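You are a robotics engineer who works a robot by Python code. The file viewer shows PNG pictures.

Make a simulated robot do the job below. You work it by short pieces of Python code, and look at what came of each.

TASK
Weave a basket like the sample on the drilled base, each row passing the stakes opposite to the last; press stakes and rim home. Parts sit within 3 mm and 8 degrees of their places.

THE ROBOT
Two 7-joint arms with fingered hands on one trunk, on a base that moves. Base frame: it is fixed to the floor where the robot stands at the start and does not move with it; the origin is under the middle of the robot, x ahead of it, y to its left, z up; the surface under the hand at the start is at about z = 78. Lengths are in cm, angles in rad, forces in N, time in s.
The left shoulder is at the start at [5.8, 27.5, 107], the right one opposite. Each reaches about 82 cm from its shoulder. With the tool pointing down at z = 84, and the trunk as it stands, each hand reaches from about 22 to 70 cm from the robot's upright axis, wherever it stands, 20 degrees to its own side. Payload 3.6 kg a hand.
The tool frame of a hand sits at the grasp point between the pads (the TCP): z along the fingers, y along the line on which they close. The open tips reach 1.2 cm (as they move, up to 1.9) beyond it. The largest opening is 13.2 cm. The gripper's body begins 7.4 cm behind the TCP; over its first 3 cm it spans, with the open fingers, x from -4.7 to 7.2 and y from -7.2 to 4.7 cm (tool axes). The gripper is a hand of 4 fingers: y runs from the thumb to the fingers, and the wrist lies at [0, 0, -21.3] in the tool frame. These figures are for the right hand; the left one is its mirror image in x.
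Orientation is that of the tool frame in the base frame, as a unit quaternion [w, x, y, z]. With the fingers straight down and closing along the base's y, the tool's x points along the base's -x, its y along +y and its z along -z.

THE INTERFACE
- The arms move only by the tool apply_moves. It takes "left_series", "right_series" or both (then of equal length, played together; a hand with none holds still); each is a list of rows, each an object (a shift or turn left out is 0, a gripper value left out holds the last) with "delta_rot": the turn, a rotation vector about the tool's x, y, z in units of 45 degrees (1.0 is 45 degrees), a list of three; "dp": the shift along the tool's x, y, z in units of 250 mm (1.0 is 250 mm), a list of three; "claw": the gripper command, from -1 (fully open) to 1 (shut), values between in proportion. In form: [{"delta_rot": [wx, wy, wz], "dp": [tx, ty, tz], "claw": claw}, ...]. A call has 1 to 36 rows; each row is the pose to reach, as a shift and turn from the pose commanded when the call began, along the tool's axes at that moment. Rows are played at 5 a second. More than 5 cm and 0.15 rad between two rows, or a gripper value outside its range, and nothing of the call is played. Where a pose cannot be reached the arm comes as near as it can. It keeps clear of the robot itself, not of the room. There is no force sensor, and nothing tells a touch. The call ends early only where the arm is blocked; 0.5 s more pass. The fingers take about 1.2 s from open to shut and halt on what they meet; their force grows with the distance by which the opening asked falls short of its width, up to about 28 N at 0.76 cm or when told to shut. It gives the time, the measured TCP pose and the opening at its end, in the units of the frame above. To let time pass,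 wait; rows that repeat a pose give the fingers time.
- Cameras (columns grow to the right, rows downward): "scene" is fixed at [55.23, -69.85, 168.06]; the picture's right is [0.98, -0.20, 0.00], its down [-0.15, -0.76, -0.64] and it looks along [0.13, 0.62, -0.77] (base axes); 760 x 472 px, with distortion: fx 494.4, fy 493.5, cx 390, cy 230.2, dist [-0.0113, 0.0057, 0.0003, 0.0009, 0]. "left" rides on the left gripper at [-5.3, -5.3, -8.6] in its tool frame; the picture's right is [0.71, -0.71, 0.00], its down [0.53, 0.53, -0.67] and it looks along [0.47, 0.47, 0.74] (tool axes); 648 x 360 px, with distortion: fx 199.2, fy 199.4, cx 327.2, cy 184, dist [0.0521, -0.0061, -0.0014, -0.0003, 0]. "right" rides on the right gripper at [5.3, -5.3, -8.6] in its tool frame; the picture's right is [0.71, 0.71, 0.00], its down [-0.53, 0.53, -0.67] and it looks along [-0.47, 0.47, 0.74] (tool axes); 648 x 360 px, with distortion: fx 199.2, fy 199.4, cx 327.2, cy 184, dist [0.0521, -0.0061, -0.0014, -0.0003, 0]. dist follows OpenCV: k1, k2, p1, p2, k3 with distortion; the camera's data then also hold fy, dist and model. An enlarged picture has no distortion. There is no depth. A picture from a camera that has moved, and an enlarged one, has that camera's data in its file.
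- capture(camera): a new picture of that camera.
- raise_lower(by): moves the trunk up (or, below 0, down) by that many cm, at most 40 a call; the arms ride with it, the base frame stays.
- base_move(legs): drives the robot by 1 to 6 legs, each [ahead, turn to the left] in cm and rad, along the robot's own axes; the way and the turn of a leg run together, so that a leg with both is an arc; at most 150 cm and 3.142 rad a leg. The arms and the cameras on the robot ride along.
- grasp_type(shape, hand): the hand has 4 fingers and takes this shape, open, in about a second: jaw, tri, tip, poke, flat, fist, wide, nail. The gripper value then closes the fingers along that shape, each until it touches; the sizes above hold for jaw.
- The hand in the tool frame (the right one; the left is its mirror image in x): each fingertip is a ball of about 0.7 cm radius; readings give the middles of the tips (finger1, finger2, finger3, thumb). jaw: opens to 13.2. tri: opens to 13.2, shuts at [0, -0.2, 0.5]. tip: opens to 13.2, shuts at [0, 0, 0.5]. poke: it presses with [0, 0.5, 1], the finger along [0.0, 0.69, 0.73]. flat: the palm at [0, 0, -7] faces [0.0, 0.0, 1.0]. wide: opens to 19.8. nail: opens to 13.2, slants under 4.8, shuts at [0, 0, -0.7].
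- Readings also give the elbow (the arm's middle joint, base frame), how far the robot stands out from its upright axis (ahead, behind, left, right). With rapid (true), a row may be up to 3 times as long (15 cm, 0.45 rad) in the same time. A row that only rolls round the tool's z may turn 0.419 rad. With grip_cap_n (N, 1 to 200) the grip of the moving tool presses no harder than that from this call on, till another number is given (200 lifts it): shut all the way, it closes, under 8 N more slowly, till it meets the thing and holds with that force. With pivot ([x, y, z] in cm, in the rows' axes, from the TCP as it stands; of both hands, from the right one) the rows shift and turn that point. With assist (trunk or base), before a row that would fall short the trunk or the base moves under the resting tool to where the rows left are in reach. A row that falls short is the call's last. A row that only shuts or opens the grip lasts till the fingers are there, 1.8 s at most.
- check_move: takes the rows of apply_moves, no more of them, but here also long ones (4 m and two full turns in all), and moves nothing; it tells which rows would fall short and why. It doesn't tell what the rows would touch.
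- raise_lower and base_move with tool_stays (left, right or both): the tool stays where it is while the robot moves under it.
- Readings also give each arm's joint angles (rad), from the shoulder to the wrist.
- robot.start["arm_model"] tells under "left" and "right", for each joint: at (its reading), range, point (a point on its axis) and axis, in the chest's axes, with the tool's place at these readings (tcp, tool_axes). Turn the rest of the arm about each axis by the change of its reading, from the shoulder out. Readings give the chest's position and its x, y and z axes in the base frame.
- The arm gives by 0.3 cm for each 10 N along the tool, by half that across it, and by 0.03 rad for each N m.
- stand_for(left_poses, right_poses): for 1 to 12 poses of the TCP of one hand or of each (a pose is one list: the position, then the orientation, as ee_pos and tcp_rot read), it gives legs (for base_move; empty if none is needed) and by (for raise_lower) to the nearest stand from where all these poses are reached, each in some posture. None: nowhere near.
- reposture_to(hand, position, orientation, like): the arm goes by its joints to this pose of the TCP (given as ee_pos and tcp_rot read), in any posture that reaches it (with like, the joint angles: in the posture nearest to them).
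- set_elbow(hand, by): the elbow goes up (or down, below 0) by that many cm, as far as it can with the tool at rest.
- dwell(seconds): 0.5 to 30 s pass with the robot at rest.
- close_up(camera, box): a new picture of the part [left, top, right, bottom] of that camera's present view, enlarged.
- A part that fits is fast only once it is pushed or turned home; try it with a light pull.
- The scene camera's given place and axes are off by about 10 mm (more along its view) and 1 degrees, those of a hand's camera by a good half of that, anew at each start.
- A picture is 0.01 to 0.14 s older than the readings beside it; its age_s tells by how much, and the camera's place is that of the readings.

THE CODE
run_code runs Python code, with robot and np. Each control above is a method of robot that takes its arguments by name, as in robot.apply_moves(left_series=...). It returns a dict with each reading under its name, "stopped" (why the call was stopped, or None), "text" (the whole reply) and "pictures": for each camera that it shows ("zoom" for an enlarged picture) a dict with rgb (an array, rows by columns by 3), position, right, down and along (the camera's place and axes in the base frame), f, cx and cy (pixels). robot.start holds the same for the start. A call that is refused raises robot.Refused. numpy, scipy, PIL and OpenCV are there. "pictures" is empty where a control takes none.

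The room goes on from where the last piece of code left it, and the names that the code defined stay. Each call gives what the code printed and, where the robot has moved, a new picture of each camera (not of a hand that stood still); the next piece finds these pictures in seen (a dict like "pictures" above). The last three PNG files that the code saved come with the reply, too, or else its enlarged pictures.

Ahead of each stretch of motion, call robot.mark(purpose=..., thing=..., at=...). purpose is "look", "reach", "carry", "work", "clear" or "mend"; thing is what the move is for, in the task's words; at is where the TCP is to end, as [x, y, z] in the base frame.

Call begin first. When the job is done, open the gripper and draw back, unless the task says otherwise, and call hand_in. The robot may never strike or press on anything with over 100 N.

Request:
begin()

```text
The code runs in /workdir/runs/start0.
clock: 0.0
left_ee_pos: [44.55, 23.47, 109.64]
left_tcp_rot: [-0.001, 0.0, 1.0, 0.0]
left_grip_width: 13.17
left_shape: jaw
left_fingertips: [[-7.31, -0.07, 0.49], [0.02, 7.23, 0.56], [7.36, 0.0, 0.55], [-0.02, -7.28, 0.56]]
left_joint angles: [1.801, 1.073, -0.972, 1.614, -1.201, 2.011, -0.503]
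left_elbow: [29.82, 44.58, 117.84]
right_ee_pos: [46.71, -20.79, 104.74]
right_tcp_rot: [0.0, 0.0, 1.0, -0.001]
right_grip_width: 13.2
right_shape: jaw
right_fingertips: [[7.19, 0.03, 0.5], [0.02, 7.26, 0.46], [-7.25, -0.02, 0.59], [-0.02, -7.23, 0.49]]
right_joint angles: [1.651, 0.941, -0.873, 1.611, 1.784, -2.011, -0.466]
right_elbow: [32.55, -42.56, 113.17]
trunk travel left (down, up): [-32.5, 35.1]
robot x, y, heading: [-0.06, -0.04, 0.002]
stands out: [54.8, 25.0, 51.8, 49.9]
chest position: [1.66, -0.06, 104.81]
chest axes: [[0.9969, 0.0, -0.0789], [0.0, 1.0, 0.0], [0.0789, 0.0, 0.9969]]
at 0 s; pictures: scene, right, left
```

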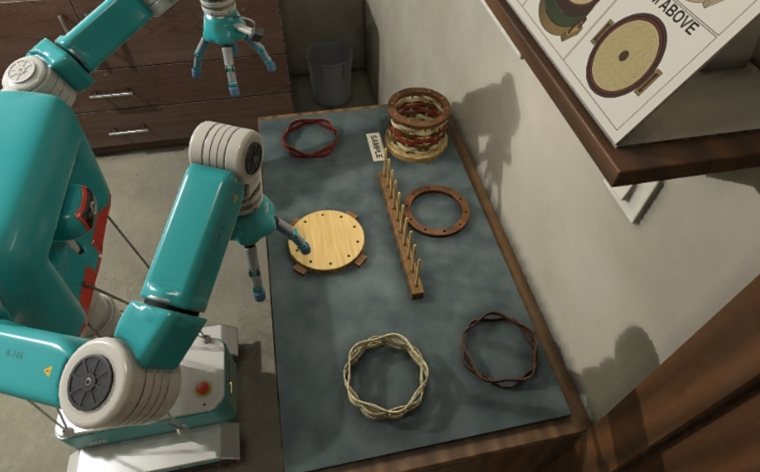

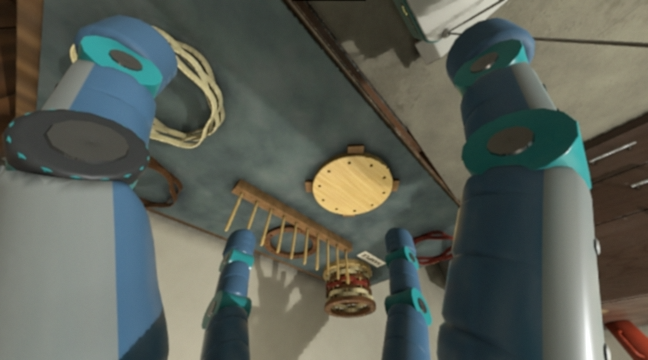

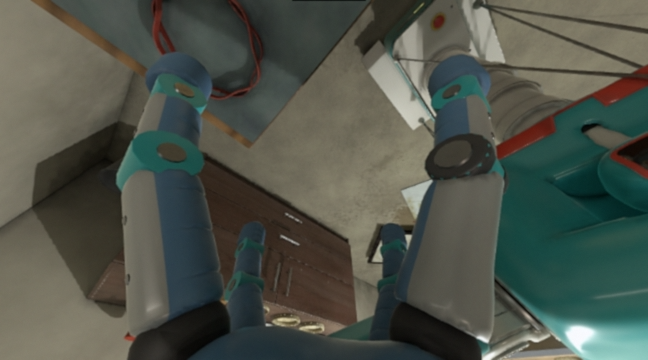

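```python
import os, json
from PIL import Image
print(robot.start.keys())
print(robot.start['arm_model'])
for k,v in robot.start['pictures'].items():
    print(k,{a:b for a,b in v.items() if a!='rgb'})
def zoom(cam,box,name):
    r=robot.close_up(camera=cam,box=box)
    p=r['pictures']['zoom']
    Image.fromarray(p['rgb']).save(name+'.png')
    print(name,p['rgb'].shape,{a:b for a,b in p.items() if a!='rgb'})
    return p
Z={}
Z['sample']=zoom('scene',[355,75,475,175],'sample')
Z['base']=zoom('scene',[270,190,390,290],'base')
Z['rack']=zoom('scene',[350,145,490,310],'rack')
```

```text
dict_keys(['stopped', 'text', 'clock', 'left_ee_pos', 'left_tcp_rot', 'left_grip_width', 'left_shape', 'left_fingertips', 'left_joint angles', 'left_elbow', 'right_ee_pos', 'right_tcp_rot', 'right_grip_width', 'right_shape', 'right_fingertips', 'right_joint angles', 'right_elbow', 'trunk travel left (down, up)', 'robot x, y, heading', 'stands out', 'chest position', 'chest axes', 'pictures', 'arm_model'])
{'left': {'at': [1.80153, 1.0732, -0.97232, 1.61478, -1.20148, 2.01079, -0.503], 'range': [[-1.15192, 2.96706], [-0.40143, 2.56563], [-2.56563, 2.56563], [0.03491, 2.51327], [-2.86234, 2.86234], [-2.00713, 2.00713], [-3.00197, 3.00197]], 'point': [[1.88, 21.46, 0.14], [3.84, 27.53, 2.51], [10.35, 33.32, 5.91], [26.82, 44.61, 15.23], [32.61, 39.01, 20.59], [40.46, 23.49, 29.58], [40.9, 23.48, 24.1]], 'axis': [[0.0003, -0.9553, -0.2955], [-0.2296, -0.2877, 0.9298], [-0.6964, -0.6189, -0.3635], [0.5728, -0.1741, -0.801], [-0.4013, 0.7925, -0.4592], [0.8733, 0.4823, 0.0691], [-0.079, 0.0001, 0.9969]], 'slides': [False, False, False, False, False, False, False], 'tcp': [42.15, 23.48, 8.36], 'tool_axes': [[-0.9969, -0.0003, -0.079], [-0.0002, 1.0, -0.0002], [0.079, -0.0001, -0.9969]]}, 'right':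 {'at': [1.65056, 0.94021, -0.87179, 1.61042, 1.78408, -2.01079, -0.46653], 'range': [[-1.15192, 2.96706], [-0.40143, 2.56563], [-2.56563, 2.56563], [0.03491, 2.51327], [-2.86234, 2.86234], [-2.00713, 2.00713], [-3.00197, 3.00197]], 'point': [[1.88, -21.46, 0.14], [3.88, -27.62, 2.22], [11.36, -32.79, 4.45], [30.0, -42.54, 11.02], [35.8, -36.61, 15.97], [43.09, -20.79, 24.92], [43.52, -20.79, 19.44]], 'axis': [[-0.0003, -0.9553, 0.2955], [0.0806, -0.2946, -0.9522], [0.7992, -0.5518, 0.2384], [-0.445, -0.2765, 0.8518], [0.3722, 0.808, 0.4568], [0.8903, -0.4499, 0.0705], [0.0789, -0.0001, -0.9969]], 'slides': [False, False, False, False, False, False, False], 'tcp': [44.77, -20.79, 3.7], 'tool_axes': [[-0.9969, 0.0001, -0.0789], [0.0001, 1.0, 0.0], [0.0789, -0.0001, -0.9969]]}}
scene {'position': array([ 55.23, -69.85, 168.06]), 'right': array([ 0.9801, -0.1984,  0.    ]), 'down': array([-0.1533, -0.757 , -0.6352]), 'along': array([ 0.126 ,  0.6225, -0.7724]), 'f': 494.4, 'cx': 390.0, 'cy': 230.2, 'fy': 493.5, 'dist': array([-0.0113,  0.0057,  0.0003,  0.0009,  0.    ]), 'model': 'radial', 'age_s': 0.096}
right {'position': array([ 41.52, -26.  , 113.39]), 'right': array([-0.7071,  0.7071, -0.0013]), 'down': array([0.5253, 0.5267, 0.6683]), 'along': array([ 0.4733,  0.4719, -0.7438]), 'f': 199.2, 'cx': 327.2, 'cy': 184.0, 'fy': 199.4, 'dist': array([ 0.0521, -0.0061, -0.0014, -0.0003,  0.    ]), 'model': 'radial', 'age_s': 0.113}
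left {'position': array([ 49.83,  18.17, 118.08]), 'right': array([-7.070e-01, -7.072e-01,  1.000e-04]), 'down': array([-0.5257,  0.5257,  0.6688]), 'along': array([-0.473 ,  0.4728, -0.7434]), 'f': 199.2, 'cx': 327.2, 'cy': 184.0, 'fy': 199.4, 'dist': array([ 0.0521, -0.0061, -0.0014, -0.0003,  0.    ]), 'model': 'radial', 'age_s': 0.113}
sample (473, 760, 3) {'position': array([ 55.23, -69.85, 168.06]), 'right': array([ 0.9801, -0.1984,  0.    ]), 'down': array([-0.1533, -0.757 , -0.6352]), 'along': array([ 0.126 ,  0.6225, -0.7724]), 'f': 2326.5, 'cx': 262.5, 'cy': 732.9, 'age_s': 0.096}
base (473, 760, 3) {'position': array([ 55.23, -69.85, 168.06]), 'right': array([ 0.9801, -0.1984,  0.    ]), 'down': array([-0.1533, -0.757 , -0.6352]), 'along': array([ 0.126 ,  0.6225, -0.7724]), 'f': 2328.5, 'cx': 662.8, 'cy': 190.0, 'age_s': 0.096}
rack (473, 760, 3) {'position': array([ 55.23, -69.85, 168.06]), 'right': array([ 0.9801, -0.1984,  0.    ]), 'down': array([-0.1533, -0.757 , -0.6352]), 'along': array([ 0.126 ,  0.6225, -0.7724]), 'f': 1412.5, 'cx': 294.2, 'cy': 244.0, 'age_s': 0.096}
at 0 s; pictures: sample.png, base.png, rack.png
```

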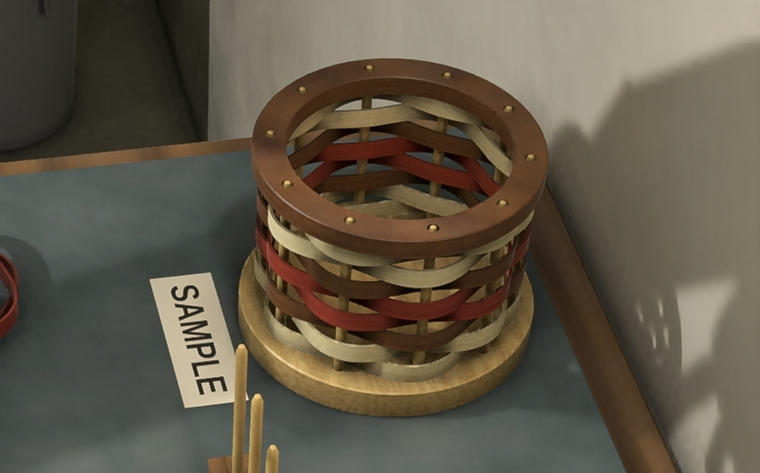

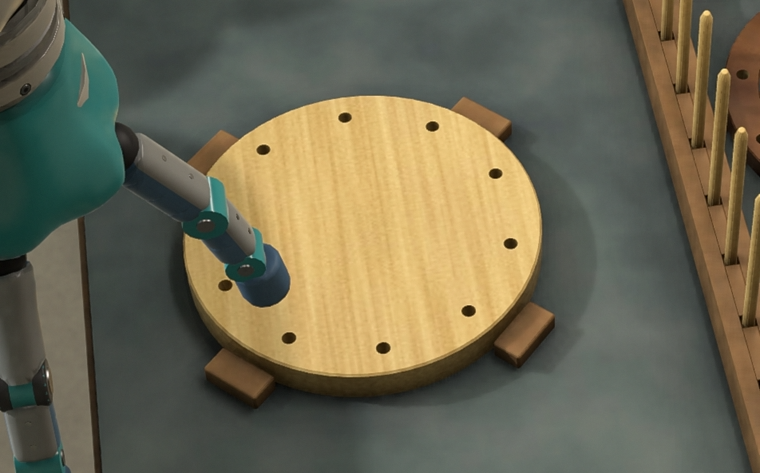

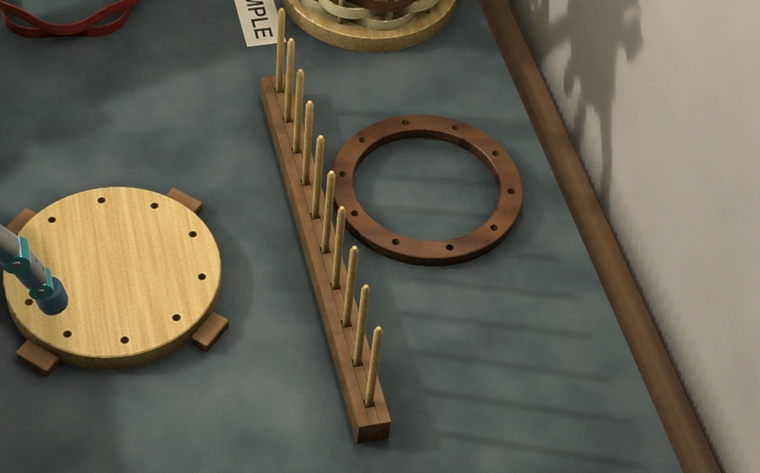

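```python
Z['cream']=zoom('scene',[325,325,445,425],'cream')
Z['brown']=zoom('scene',[440,300,560,400],'brown')
Z['red']=zoom('scene',[265,105,355,170],'red')
```

```text
cream (473, 760, 3) {'position': array([ 55.23, -69.85, 168.06]), 'right': array([ 0.9801, -0.1984,  0.    ]), 'down': array([-0.1533, -0.757 , -0.6352]), 'along': array([ 0.126 ,  0.6225, -0.7724]), 'f': 2326.5, 'cx': 404.0, 'cy': -447.2, 'age_s': 0.096}
brown (473, 760, 3) {'position': array([ 55.23, -69.85, 168.06]), 'right': array([ 0.9801, -0.1984,  0.    ]), 'down': array([-0.1533, -0.757 , -0.6352]), 'along': array([ 0.126 ,  0.6225, -0.7724]), 'f': 2326.5, 'cx': -138.1, 'cy': -329.0, 'age_s': 0.096}
red (473, 760, 3) {'position': array([ 55.23, -69.85, 168.06]), 'right': array([ 0.9801, -0.1984,  0.    ]), 'down': array([-0.1533, -0.757 , -0.6352]), 'along': array([ 0.126 ,  0.6225, -0.7724]), 'f': 3572.6, 'cx': 959.2, 'cy': 908.5, 'age_s': 0.096}
at 0 s; pictures: cream.png, brown.png, red.png
```

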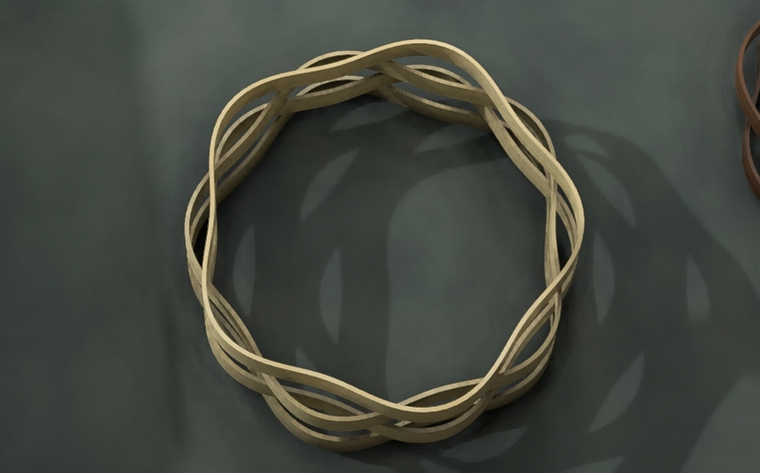

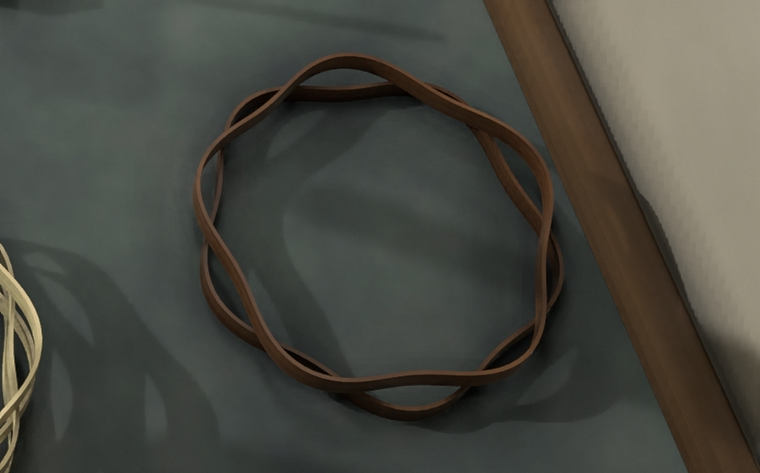

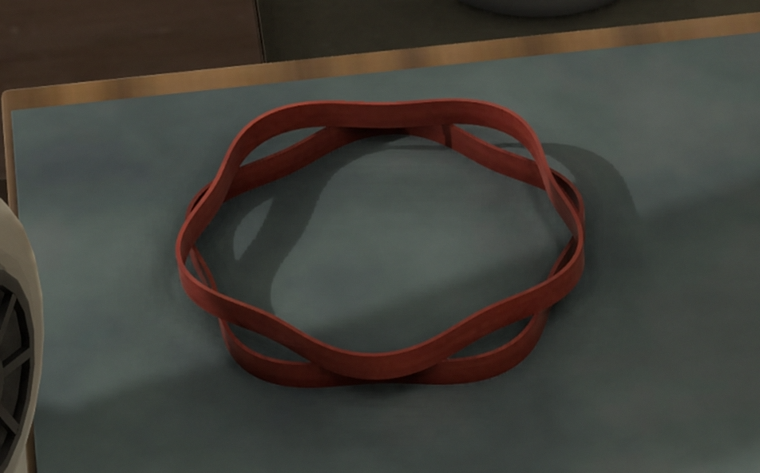

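```python
Z['poster']=zoom('scene',[500,0,760,160],'poster')
Z['sample2']=zoom('scene',[380,84,460,168],'sample2')
Z['rsample']=zoom('right',[300,250,400,325],'rsample')
```

```text
poster (473, 760, 3) {'position': array([ 55.23, -69.85, 168.06]), 'right': array([ 0.9801, -0.1984,  0.    ]), 'down': array([-0.1533, -0.757 , -0.6352]), 'along': array([ 0.126 ,  0.6225, -0.7724]), 'f': 1438.2, 'cx': -320.1, 'cy': 675.6, 'age_s': 0.096}
sample2 (473, 760, 3) {'position': array([ 55.23, -69.85, 168.06]), 'right': array([ 0.9801, -0.1984,  0.    ]), 'down': array([-0.1533, -0.757 , -0.6352]), 'along': array([ 0.126 ,  0.6225, -0.7724]), 'f': 2769.4, 'cx': 211.9, 'cy': 821.6, 'age_s': 0.096}
rsample (359, 648, 3) {'position': array([ 41.52, -26.  , 113.39]), 'right': array([-0.7071,  0.7071, -0.0013]), 'down': array([0.5253, 0.5267, 0.6683]), 'along': array([ 0.4733,  0.4719, -0.7438]), 'f': 984.9, 'cx': 212.6, 'cy': -322.8, 'age_s': 0.113}
at 0 s; pictures: poster.png, sample2.png, rsample.png
```

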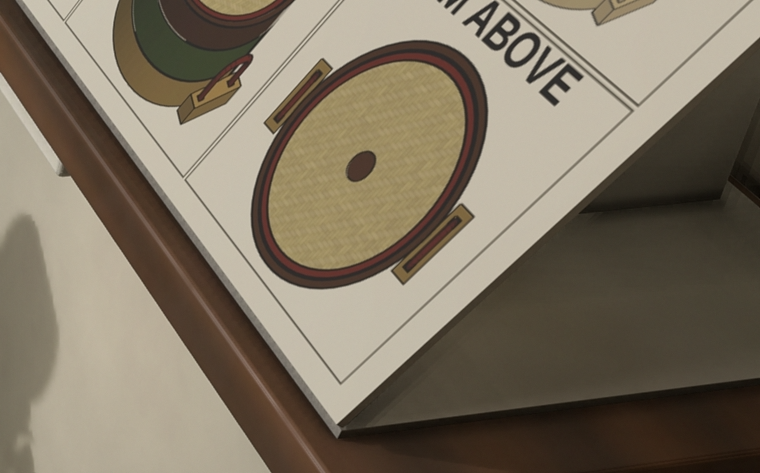

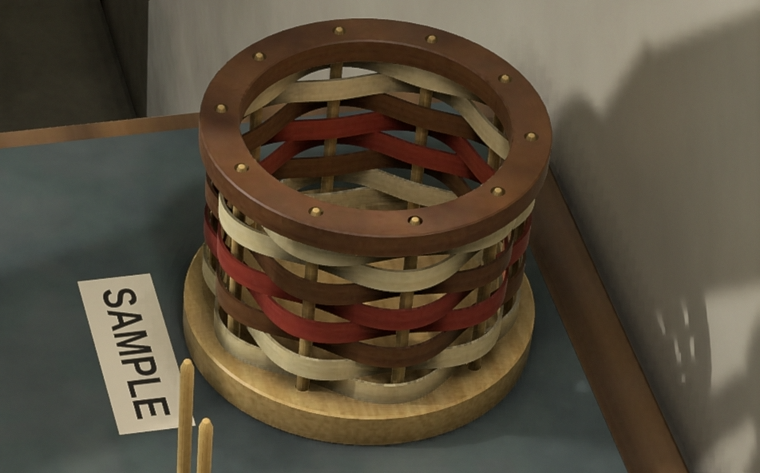

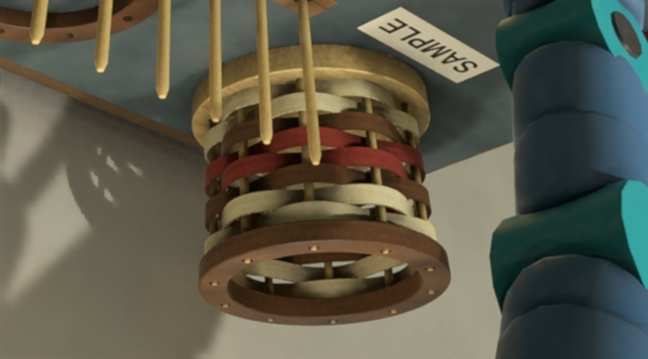

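```python
Z['rbase']=zoom('right',[298,140,408,220],'rbase')
Z['rrack']=zoom('right',[215,175,375,290],'rrack')
Z['rsample2']=zoom('right',[315,255,385,320],'rsample2')
im=Image.open('rsample2.png').rotate(180).resize((1296,718),Image.LANCZOS); im.save('rsample2.png')
```

```text
rbase (359, 648, 3) {'position': array([ 41.52, -26.  , 113.39]), 'right': array([-0.7071,  0.7071, -0.0013]), 'down': array([0.5253, 0.5267, 0.6683]), 'along': array([ 0.4733,  0.4719, -0.7438]), 'f': 898.3, 'cx': 208.9, 'cy': 197.3, 'age_s': 0.113}
rrack (359, 648, 3) {'position': array([ 41.52, -26.  , 113.39]), 'right': array([-0.7071,  0.7071, -0.0013]), 'down': array([0.5253, 0.5267, 0.6683]), 'along': array([ 0.4733,  0.4719, -0.7438]), 'f': 630.4, 'cx': 423.2, 'cy': 28.3, 'age_s': 0.113}
rsample2 (359, 648, 3) {'position': array([ 41.52, -26.  , 113.39]), 'right': array([-0.7071,  0.7071, -0.0013]), 'down': array([0.5253, 0.5267, 0.6683]), 'along': array([ 0.4733,  0.4719, -0.7438]), 'f': 1136.3, 'cx': 195.3, 'cy': -401.2, 'age_s': 0.113}
at 0 s; pictures: rbase.png, rrack.png, rsample2.png
```

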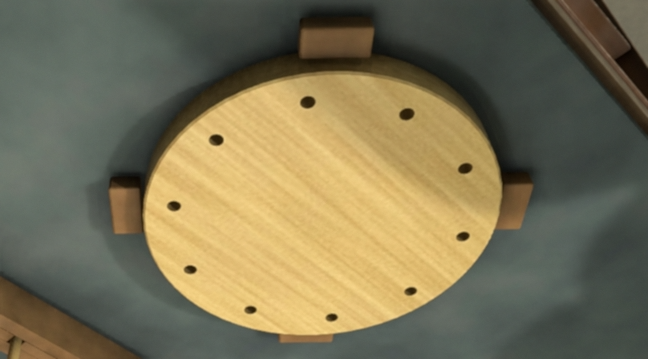

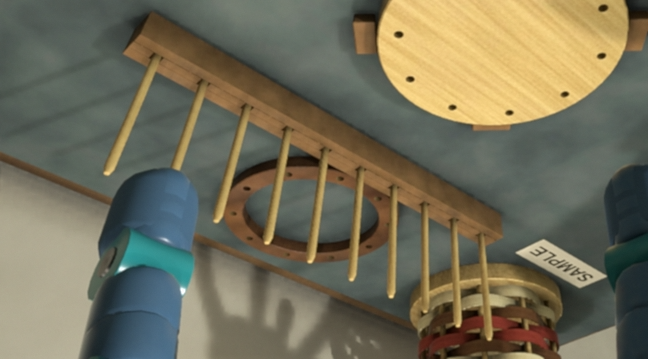

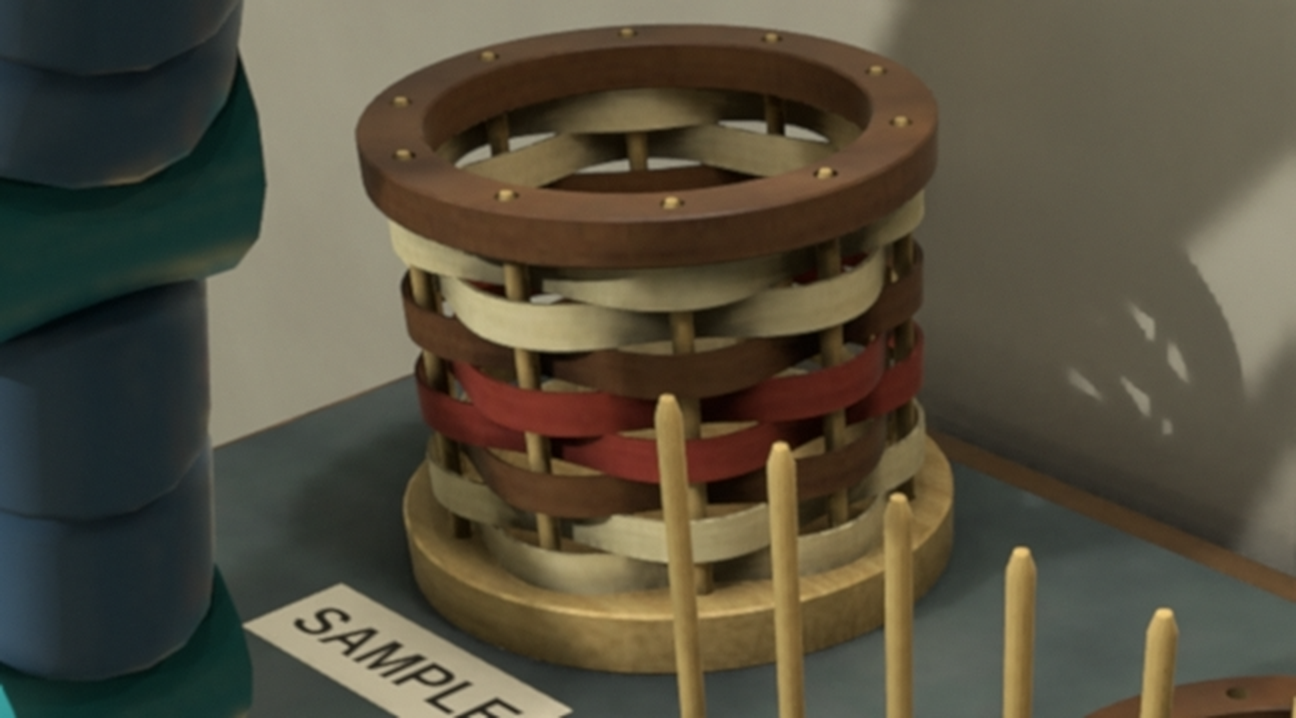

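```python
import cv2, pickle
from scipy.spatial.transform import Rotation as Rot
from scipy.optimize import least_squares
np.set_printoptions(precision=3,suppress=True,linewidth=160)
def Rc(p): return np.array([p['right'],p['down'],p['along']]).T
def ray(p,uv):
    u,v=uv
    if 'dist' in p:
        K=np.array([[p['f'],0,p['cx']],[0,p['fy'],p['cy']],[0,0,1]])
        x,y=cv2.undistortPoints(np.array([[[u,v]]],float),K,np.array(p['dist']))[0,0]
    else: x,y=(u-p['cx'])/p['f'],(v-p['cy'])/p['f']
    d=Rc(p)@np.array([x,y,1]); return np.array(p['position']),d/np.linalg.norm(d)
def proj(p,X):
    X=np.atleast_2d(X); c=(X-p['position'])@Rc(p)
    x,y=c[:,0]/c[:,2],c[:,1]/c[:,2]
    if 'dist' in p:
        k1,k2,p1,p2,k3=p['dist']; r2=x*x+y*y; s=1+k1*r2+k2*r2*r2
        x,y=x*s+2*p1*x*y+p2*(r2+2*x*x),y*s+p1*(r2+2*y*y)+2*p2*x*y
        return np.c_[x*p['f']+p['cx'],y*p['fy']+p['cy']]
    return np.c_[x*p['f']+p['cx'],y*p['f']+p['cy']]
def onz(p,uv,z):
    o,d=ray(p,uv); return o+d*(z-o[2])/d[2]
def tri(obs):
    A=np.zeros((3,3));b=np.zeros(3);rs=[ray(p,uv) for p,uv in obs]
    for o,d in rs:
        M=np.eye(3)-np.outer(d,d);A+=M;b+=M@o
    X=np.linalg.solve(A,b)
    return X,[float(np.linalg.norm(np.cross(X-o,d))) for o,d in rs]
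def blob(p,uv,r=12,ch=None):
    g=p['rgb'].astype(float).mean(2) if ch is None else p['rgb'][...,ch].astype(float)
    u,v=int(round(uv[0])),int(round(uv[1]))
    w=g[max(v-r,0):v+r+1,max(u-r,0):u+r+1]
    bg=np.median(np.r_[w[0],w[-1],w[:,0],w[:,-1]]); mn=np.percentile(w,3)
    m=(w<bg-0.35*(bg-mn)).astype(np.uint8)
    n,l,st,c=cv2.connectedComponentsWithStats(m)
    k=1+np.argmin([np.hypot(c[i][0]-r,c[i][1]-r)-0.01*st[i,4] if st[i,4]>5 else 99 for i in range(1,n)])
    cs,_=cv2.findContours((l==k).astype(np.uint8),cv2.RETR_EXTERNAL,cv2.CHAIN_APPROX_NONE)
    h=cv2.convexHull(cs[0]); mm=np.zeros_like(m); cv2.fillConvexPoly(mm,h,1)
    ys,xs=np.nonzero(mm)
    return np.array([xs.mean()+max(u-r,0),ys.mean()+max(v-r,0)]),mm.sum()
hs=[(225,285),(289,338),(383,348),(468,311),(510,243),(495,173),(432,126),(345,117),(263,149)]
hr=[(307,102),(216,140),(174,206),(190,269),(250,310),(331,317),(410,291),(462,236),(465,168),(406,114)]
HS=[blob(Z['base'],h)[0] for h in hs]; HR=[blob(Z['rbase'],h)[0] for h in hr]
for h in HS: print(onz(Z['base'],h,80))
print()
for h in HR: print(onz(Z['rbase'],h,80))
for i in range(9): print(tri([(Z['base'],HS[i]),(Z['rbase'],HR[i])]))
ts=[(379,327),(366,285),(354,246),(342,207),(331,171),(320,135),(310,101),(301,69),(291,38),(281,8)]
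tr=[(106,175),None,(217,222),(266,245),(310,263),(352,282),(391,298),(425,312),(458,327),(489,340)]
for a,b in zip(ts,tr):
    if b: print(tri([(Z['rack'],a),(Z['rrack'],b)]))
```

```text
[48.279 -0.3   80.   ]
[50.76  -4.144 80.   ]
[54.984 -5.578 80.   ]
[59.183 -4.243 80.   ]
[61.756 -0.666 80.   ]
[61.706  3.803 80.   ]
[59.089  7.485 80.   ]
[54.856  8.935 80.   ]
[50.642  7.614 80.   ]

[55.443 -5.784 80.   ]
[59.935 -7.182 80.   ]
[64.42  -5.681 80.   ]
[67.169 -1.862 80.   ]
[67.114  2.829 80.   ]
[64.311  6.558 80.   ]
[59.815  7.925 80.   ]
[55.351  6.406 80.   ]
[52.624  2.607 80.   ]
[52.65  -2.045 80.   ]
(array([ 49.294, -14.334,  96.103]), [1.076602684485505, 1.0766026844855228])
(array([ 51.519, -15.728,  95.361]), [0.1006284385196689, 0.10062843851964734])
(array([ 55.107, -14.365,  93.087]), [0.623973444181862, 0.6239734441818606])
(array([ 58.776, -10.578,  90.263]), [1.0516746471807343, 1.0516746471807248])
(array([61.175, -4.868, 87.183]), [1.1379918725909504, 1.137991872590945])
(array([61.299,  1.424, 84.108]), [0.823507780767429, 0.8235077807674291])
(array([59.01 ,  6.332, 81.446]), [0.08923834300402957, 0.08923834300404661])
(array([54.993,  6.585, 81.19 ]), [0.9667667825355434, 0.9667667825355394])
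(array([50.96 , -0.514, 86.462]), [1.8364069833554213, 1.8364069833554293])
(array([ 71.122, -18.657,  95.028]), [0.11149791765202638, 0.11149791765200573])
(array([ 70.979, -12.217,  95.165]), [0.12075265479000334, 0.12075265479001582])
(array([70.915, -8.956, 95.328]), [0.21107099031149335, 0.21107099031148333])
(array([70.904, -5.74 , 95.32 ]), [0.34242351969904017, 0.3424235196990723])
(array([70.89 , -2.41 , 95.394]), [0.44204428852530403, 0.4420442885253139])
(array([70.948,  1.007, 95.314]), [0.5439224703571163, 0.5439224703571043])
(array([71.049,  4.331, 95.224]), [0.6743247629392712, 0.6743247629392684])
(array([71.03 ,  7.644, 95.267]), [0.7516766167668274, 0.7516766167668338])
(array([71.013, 11.028, 95.24 ]), [0.8548691451715804, 0.8548691451715829])
at 0 s; pictures: none, as the robot has not moved
```

```python
def quatR(q): return Rot.from_quat([q[1],q[2],q[3],q[0]]).as_matrix()
def tips(r,h): return np.array(r[h+'_ee_pos'])+np.array(r[h+'_fingertips'])@quatR(r[h+'_tcp_rot']).T
S=robot.start
Z['lh']=zoom('scene',[170,0,300,105],'lh')
Z['rh']=zoom('scene',[215,190,335,310],'rh')
def draw(p,pts,name,scale=1,col=(255,0,0),r=3,lab=True):
    im=cv2.resize(p['rgb'],None,fx=scale,fy=scale,interpolation=cv2.INTER_CUBIC).copy()
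    for i,q in enumerate(pts):
        c=(int(round(((q[0]+.5)*scale-.5)*16)),int(round(((q[1]+.5)*scale-.5)*16)))
        if abs(c[0])<1e6 and abs(c[1])<1e6:
            cv2.circle(im,c,int(r*16),col,1,cv2.LINE_AA,4)
            if lab: cv2.putText(im,str(i),(c[0]//16+5,c[1]//16-5),0,0.4,col,1)
    Image.fromarray(im).save(name+'.png')
draw(Z['lh'],proj(Z['lh'],tips(S,'left')),'lh',2); print(proj(Z['lh'],tips(S,'left')))
draw(Z['rh'],proj(Z['rh'],tips(S,'right')),'rh',2); print(proj(Z['rh'],tips(S,'right')))
p=S['pictures']['right']; draw(p,proj(p,tips(S,'right')),'rc',2); print(proj(p,tips(S,'right')))
```

```text
lh (473, 760, 3) {'position': array([ 55.23, -69.85, 168.06]), 'right': array([ 0.98 , -0.198,  0.   ]), 'down': array([-0.153, -0.757, -0.635]), 'along': array([ 0.126,  0.623, -0.772]), 'f': 2200.7, 'cx': 1073.1, 'cy': 1031.8, 'age_s': 0.096}
rh (473, 760, 3) {'position': array([ 55.23, -69.85, 168.06]), 'right': array([ 0.98 , -0.198,  0.   ]), 'down': array([-0.153, -0.757, -0.635]), 'along': array([ 0.126,  0.623, -0.772]), 'f': 1939.3, 'cx': 831.9, 'cy': 158.2, 'age_s': 0.096}
[[607.838 335.241]
 [445.916 269.143]
 [287.172 371.102]
 [453.687 445.823]]
[[205.914 302.303]
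 [376.671 139.517]
 [564.977 247.415]
 [397.517 423.625]]
[[453.852  74.903]
 [395.861 226.282]
 [259.689 224.808]
 [200.605  73.894]]
at 0 s; pictures: lh.png, rh.png, rc.png
```

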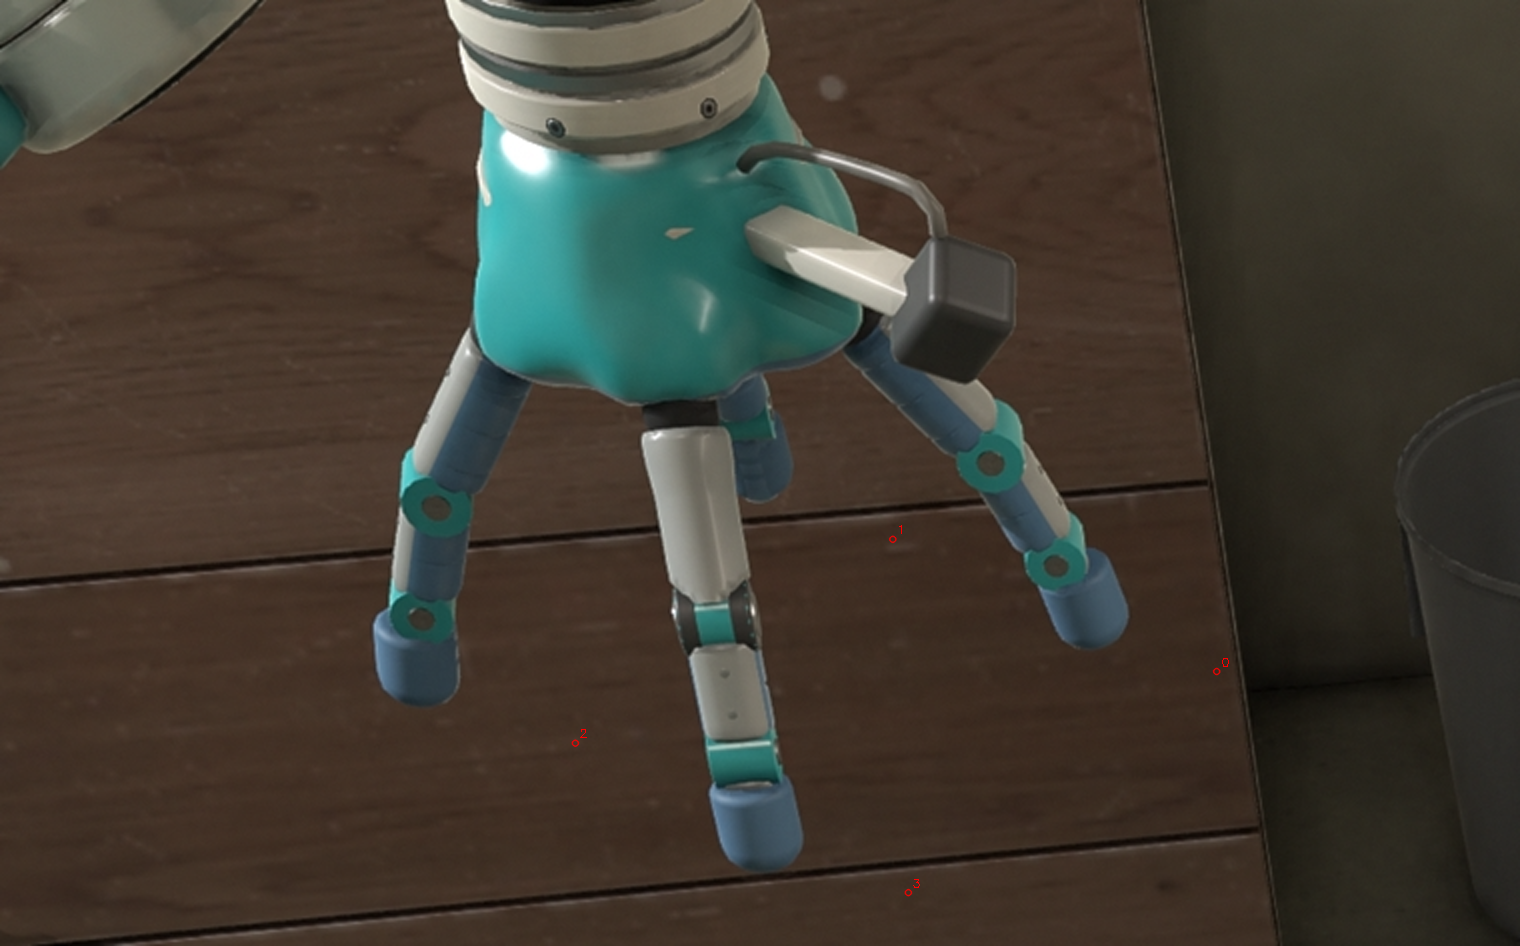

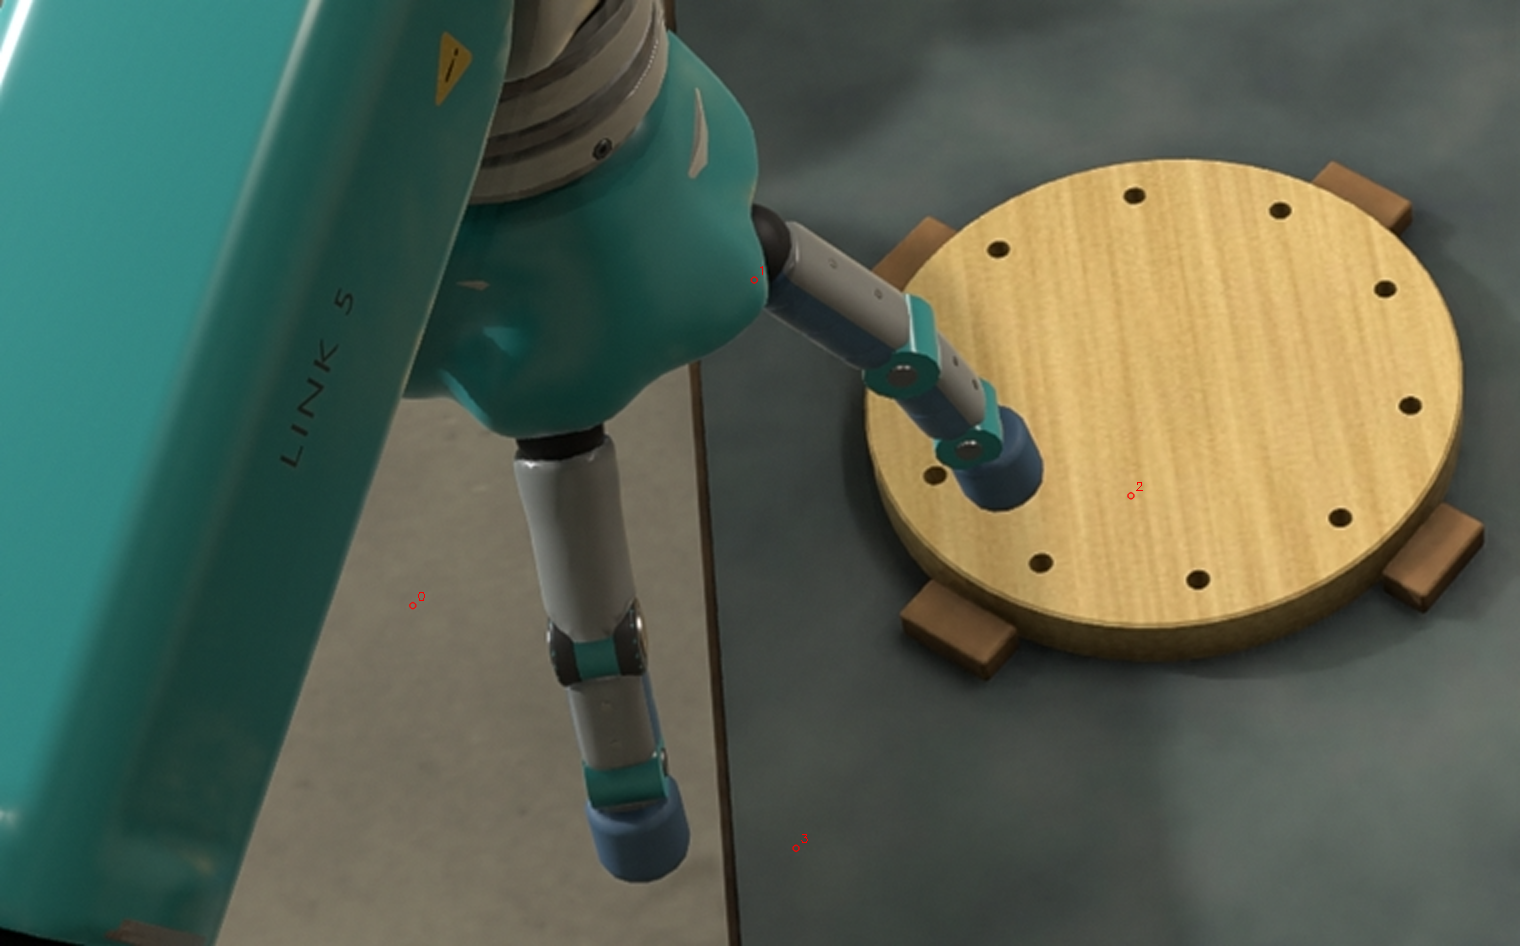

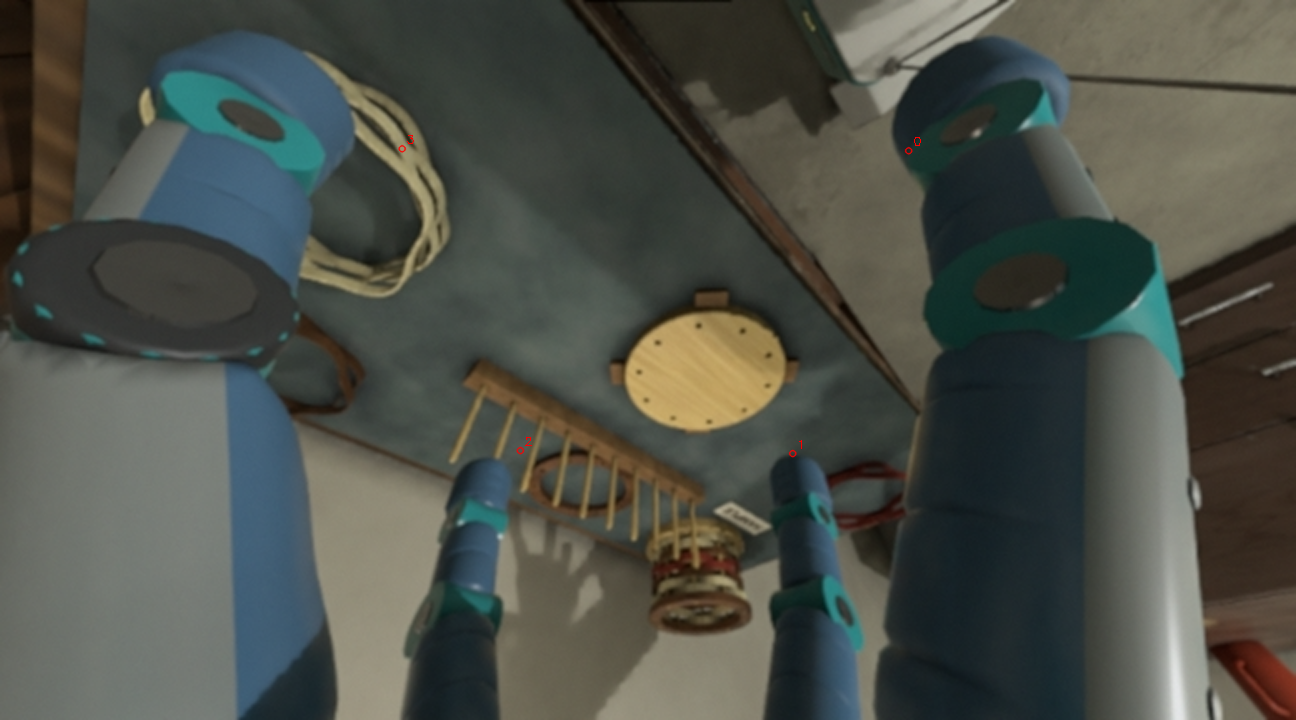

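```python
def zq(cam,c,k=6):
    W,H=(760,472) if cam=='scene' else (648,360)
    w,h=W/k,H/k
    l=min(max(c[0]-w/2,0),W-w); t=min(max(c[1]-h/2,0),H-h)
    r=robot.close_up(camera=cam,box=[l,t,l+w,t+h])
    p=dict(r['pictures']['zoom']); p['cam']=cam; p['reading']={a:b for a,b in r.items() if a not in('pictures','text')}
    return p
def save(p,name,s=1):
    im=p['rgb'] if isinstance(p,dict) else p
    if s!=1: im=cv2.resize(im,None,fx=s,fy=s,interpolation=cv2.INTER_CUBIC)
    Image.fromarray(im).save(name+'.png')
Z['rim']=zq('scene',(425,210)); save(Z['rim'],'a',2)
Z['rk1']=zq('scene',(410,262)); save(Z['rk1'],'b',2)
Z['rk2']=zq('scene',(395,185)); save(Z['rk2'],'c',2)
print(Z['rim']['reading'], Z['rim']['f'])
```

```text
{'stopped': None, '6.00 times; it has an f, cx and cy of its own': ''} 2965.3
at 0 s; pictures: a.png, b.png, c.png
```

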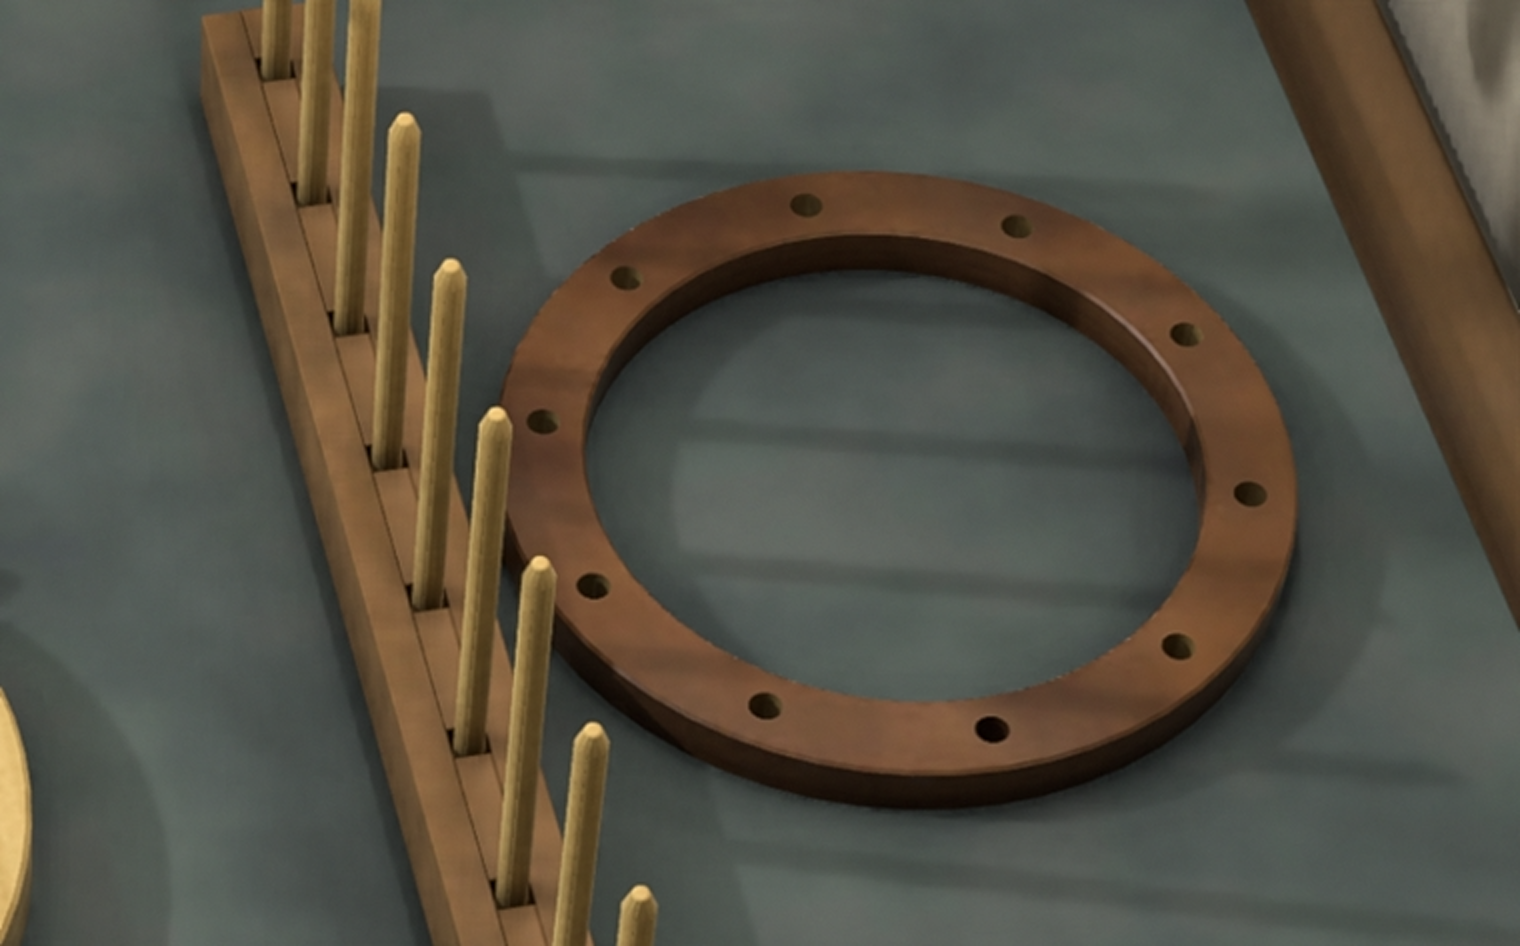

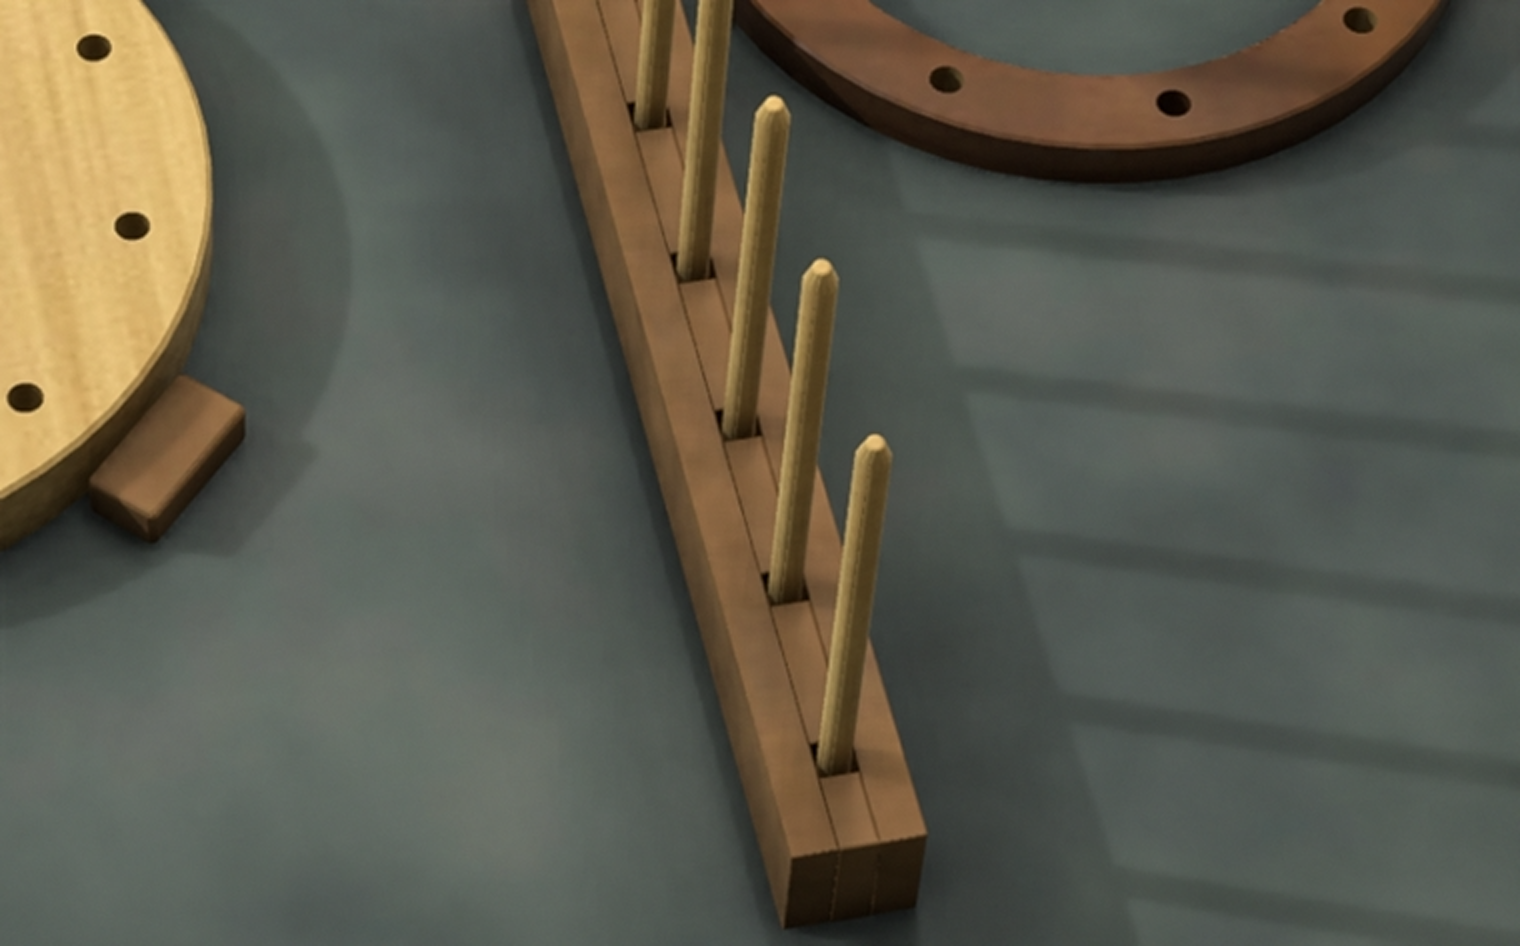

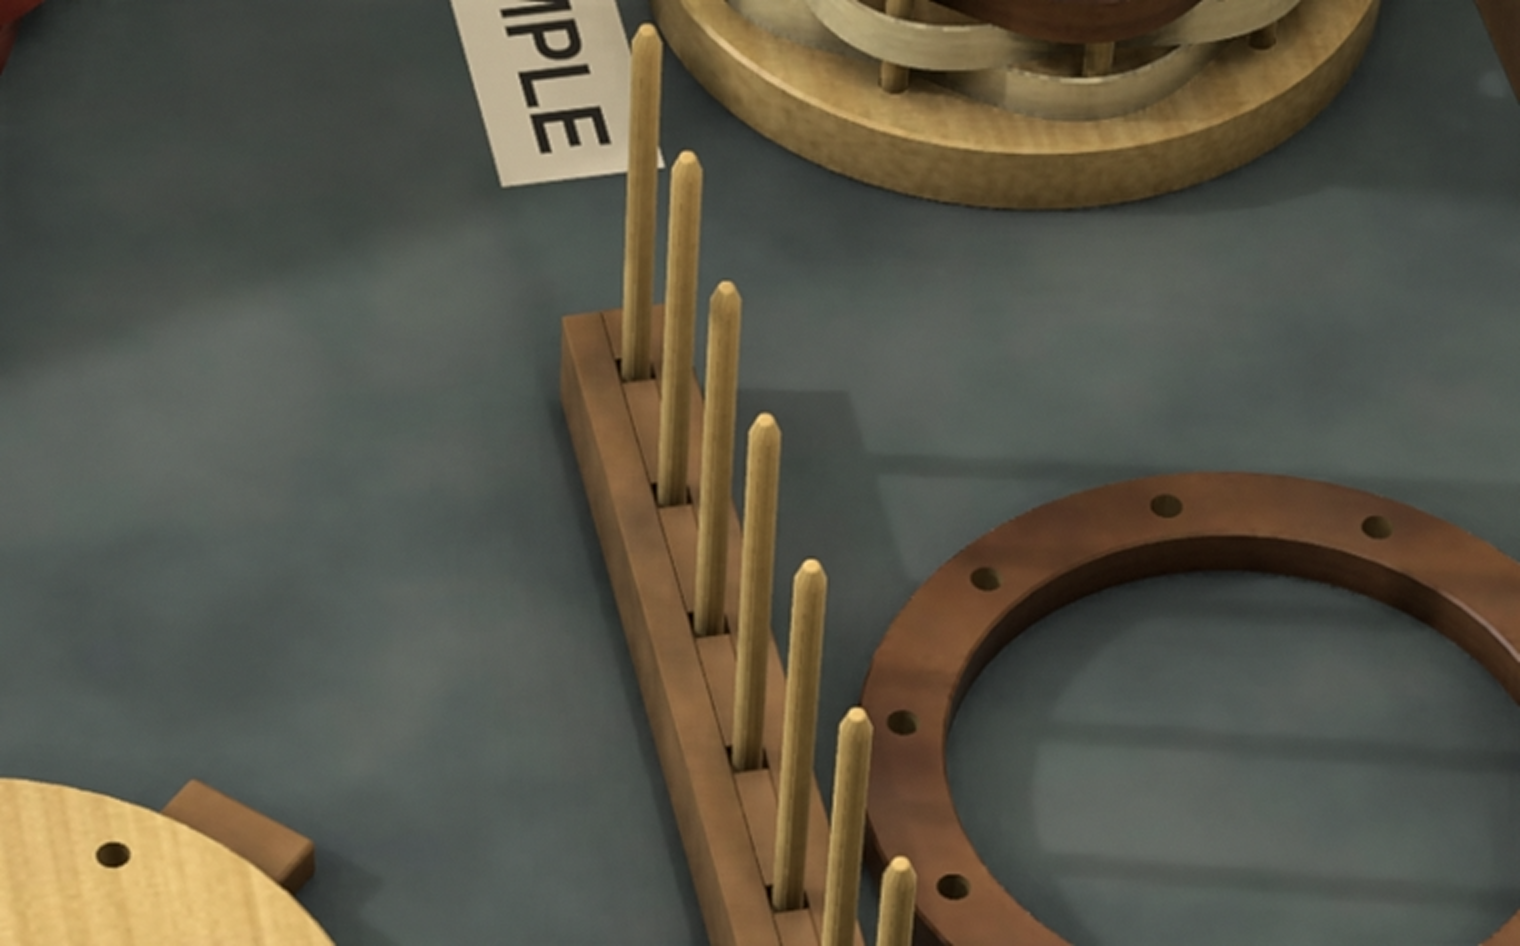

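```python
Z['rr1']=zq('right',(262,210)); save(Z['rr1'],'a',2)
Z['rr2']=zq('right',(315,255)); save(Z['rr2'],'b',2)
Z['rr3']=zq('right',(350,292)); save(Z['rr3'],'c',2)
```

```text
at 0 s; pictures: a.png, b.png, c.png
```

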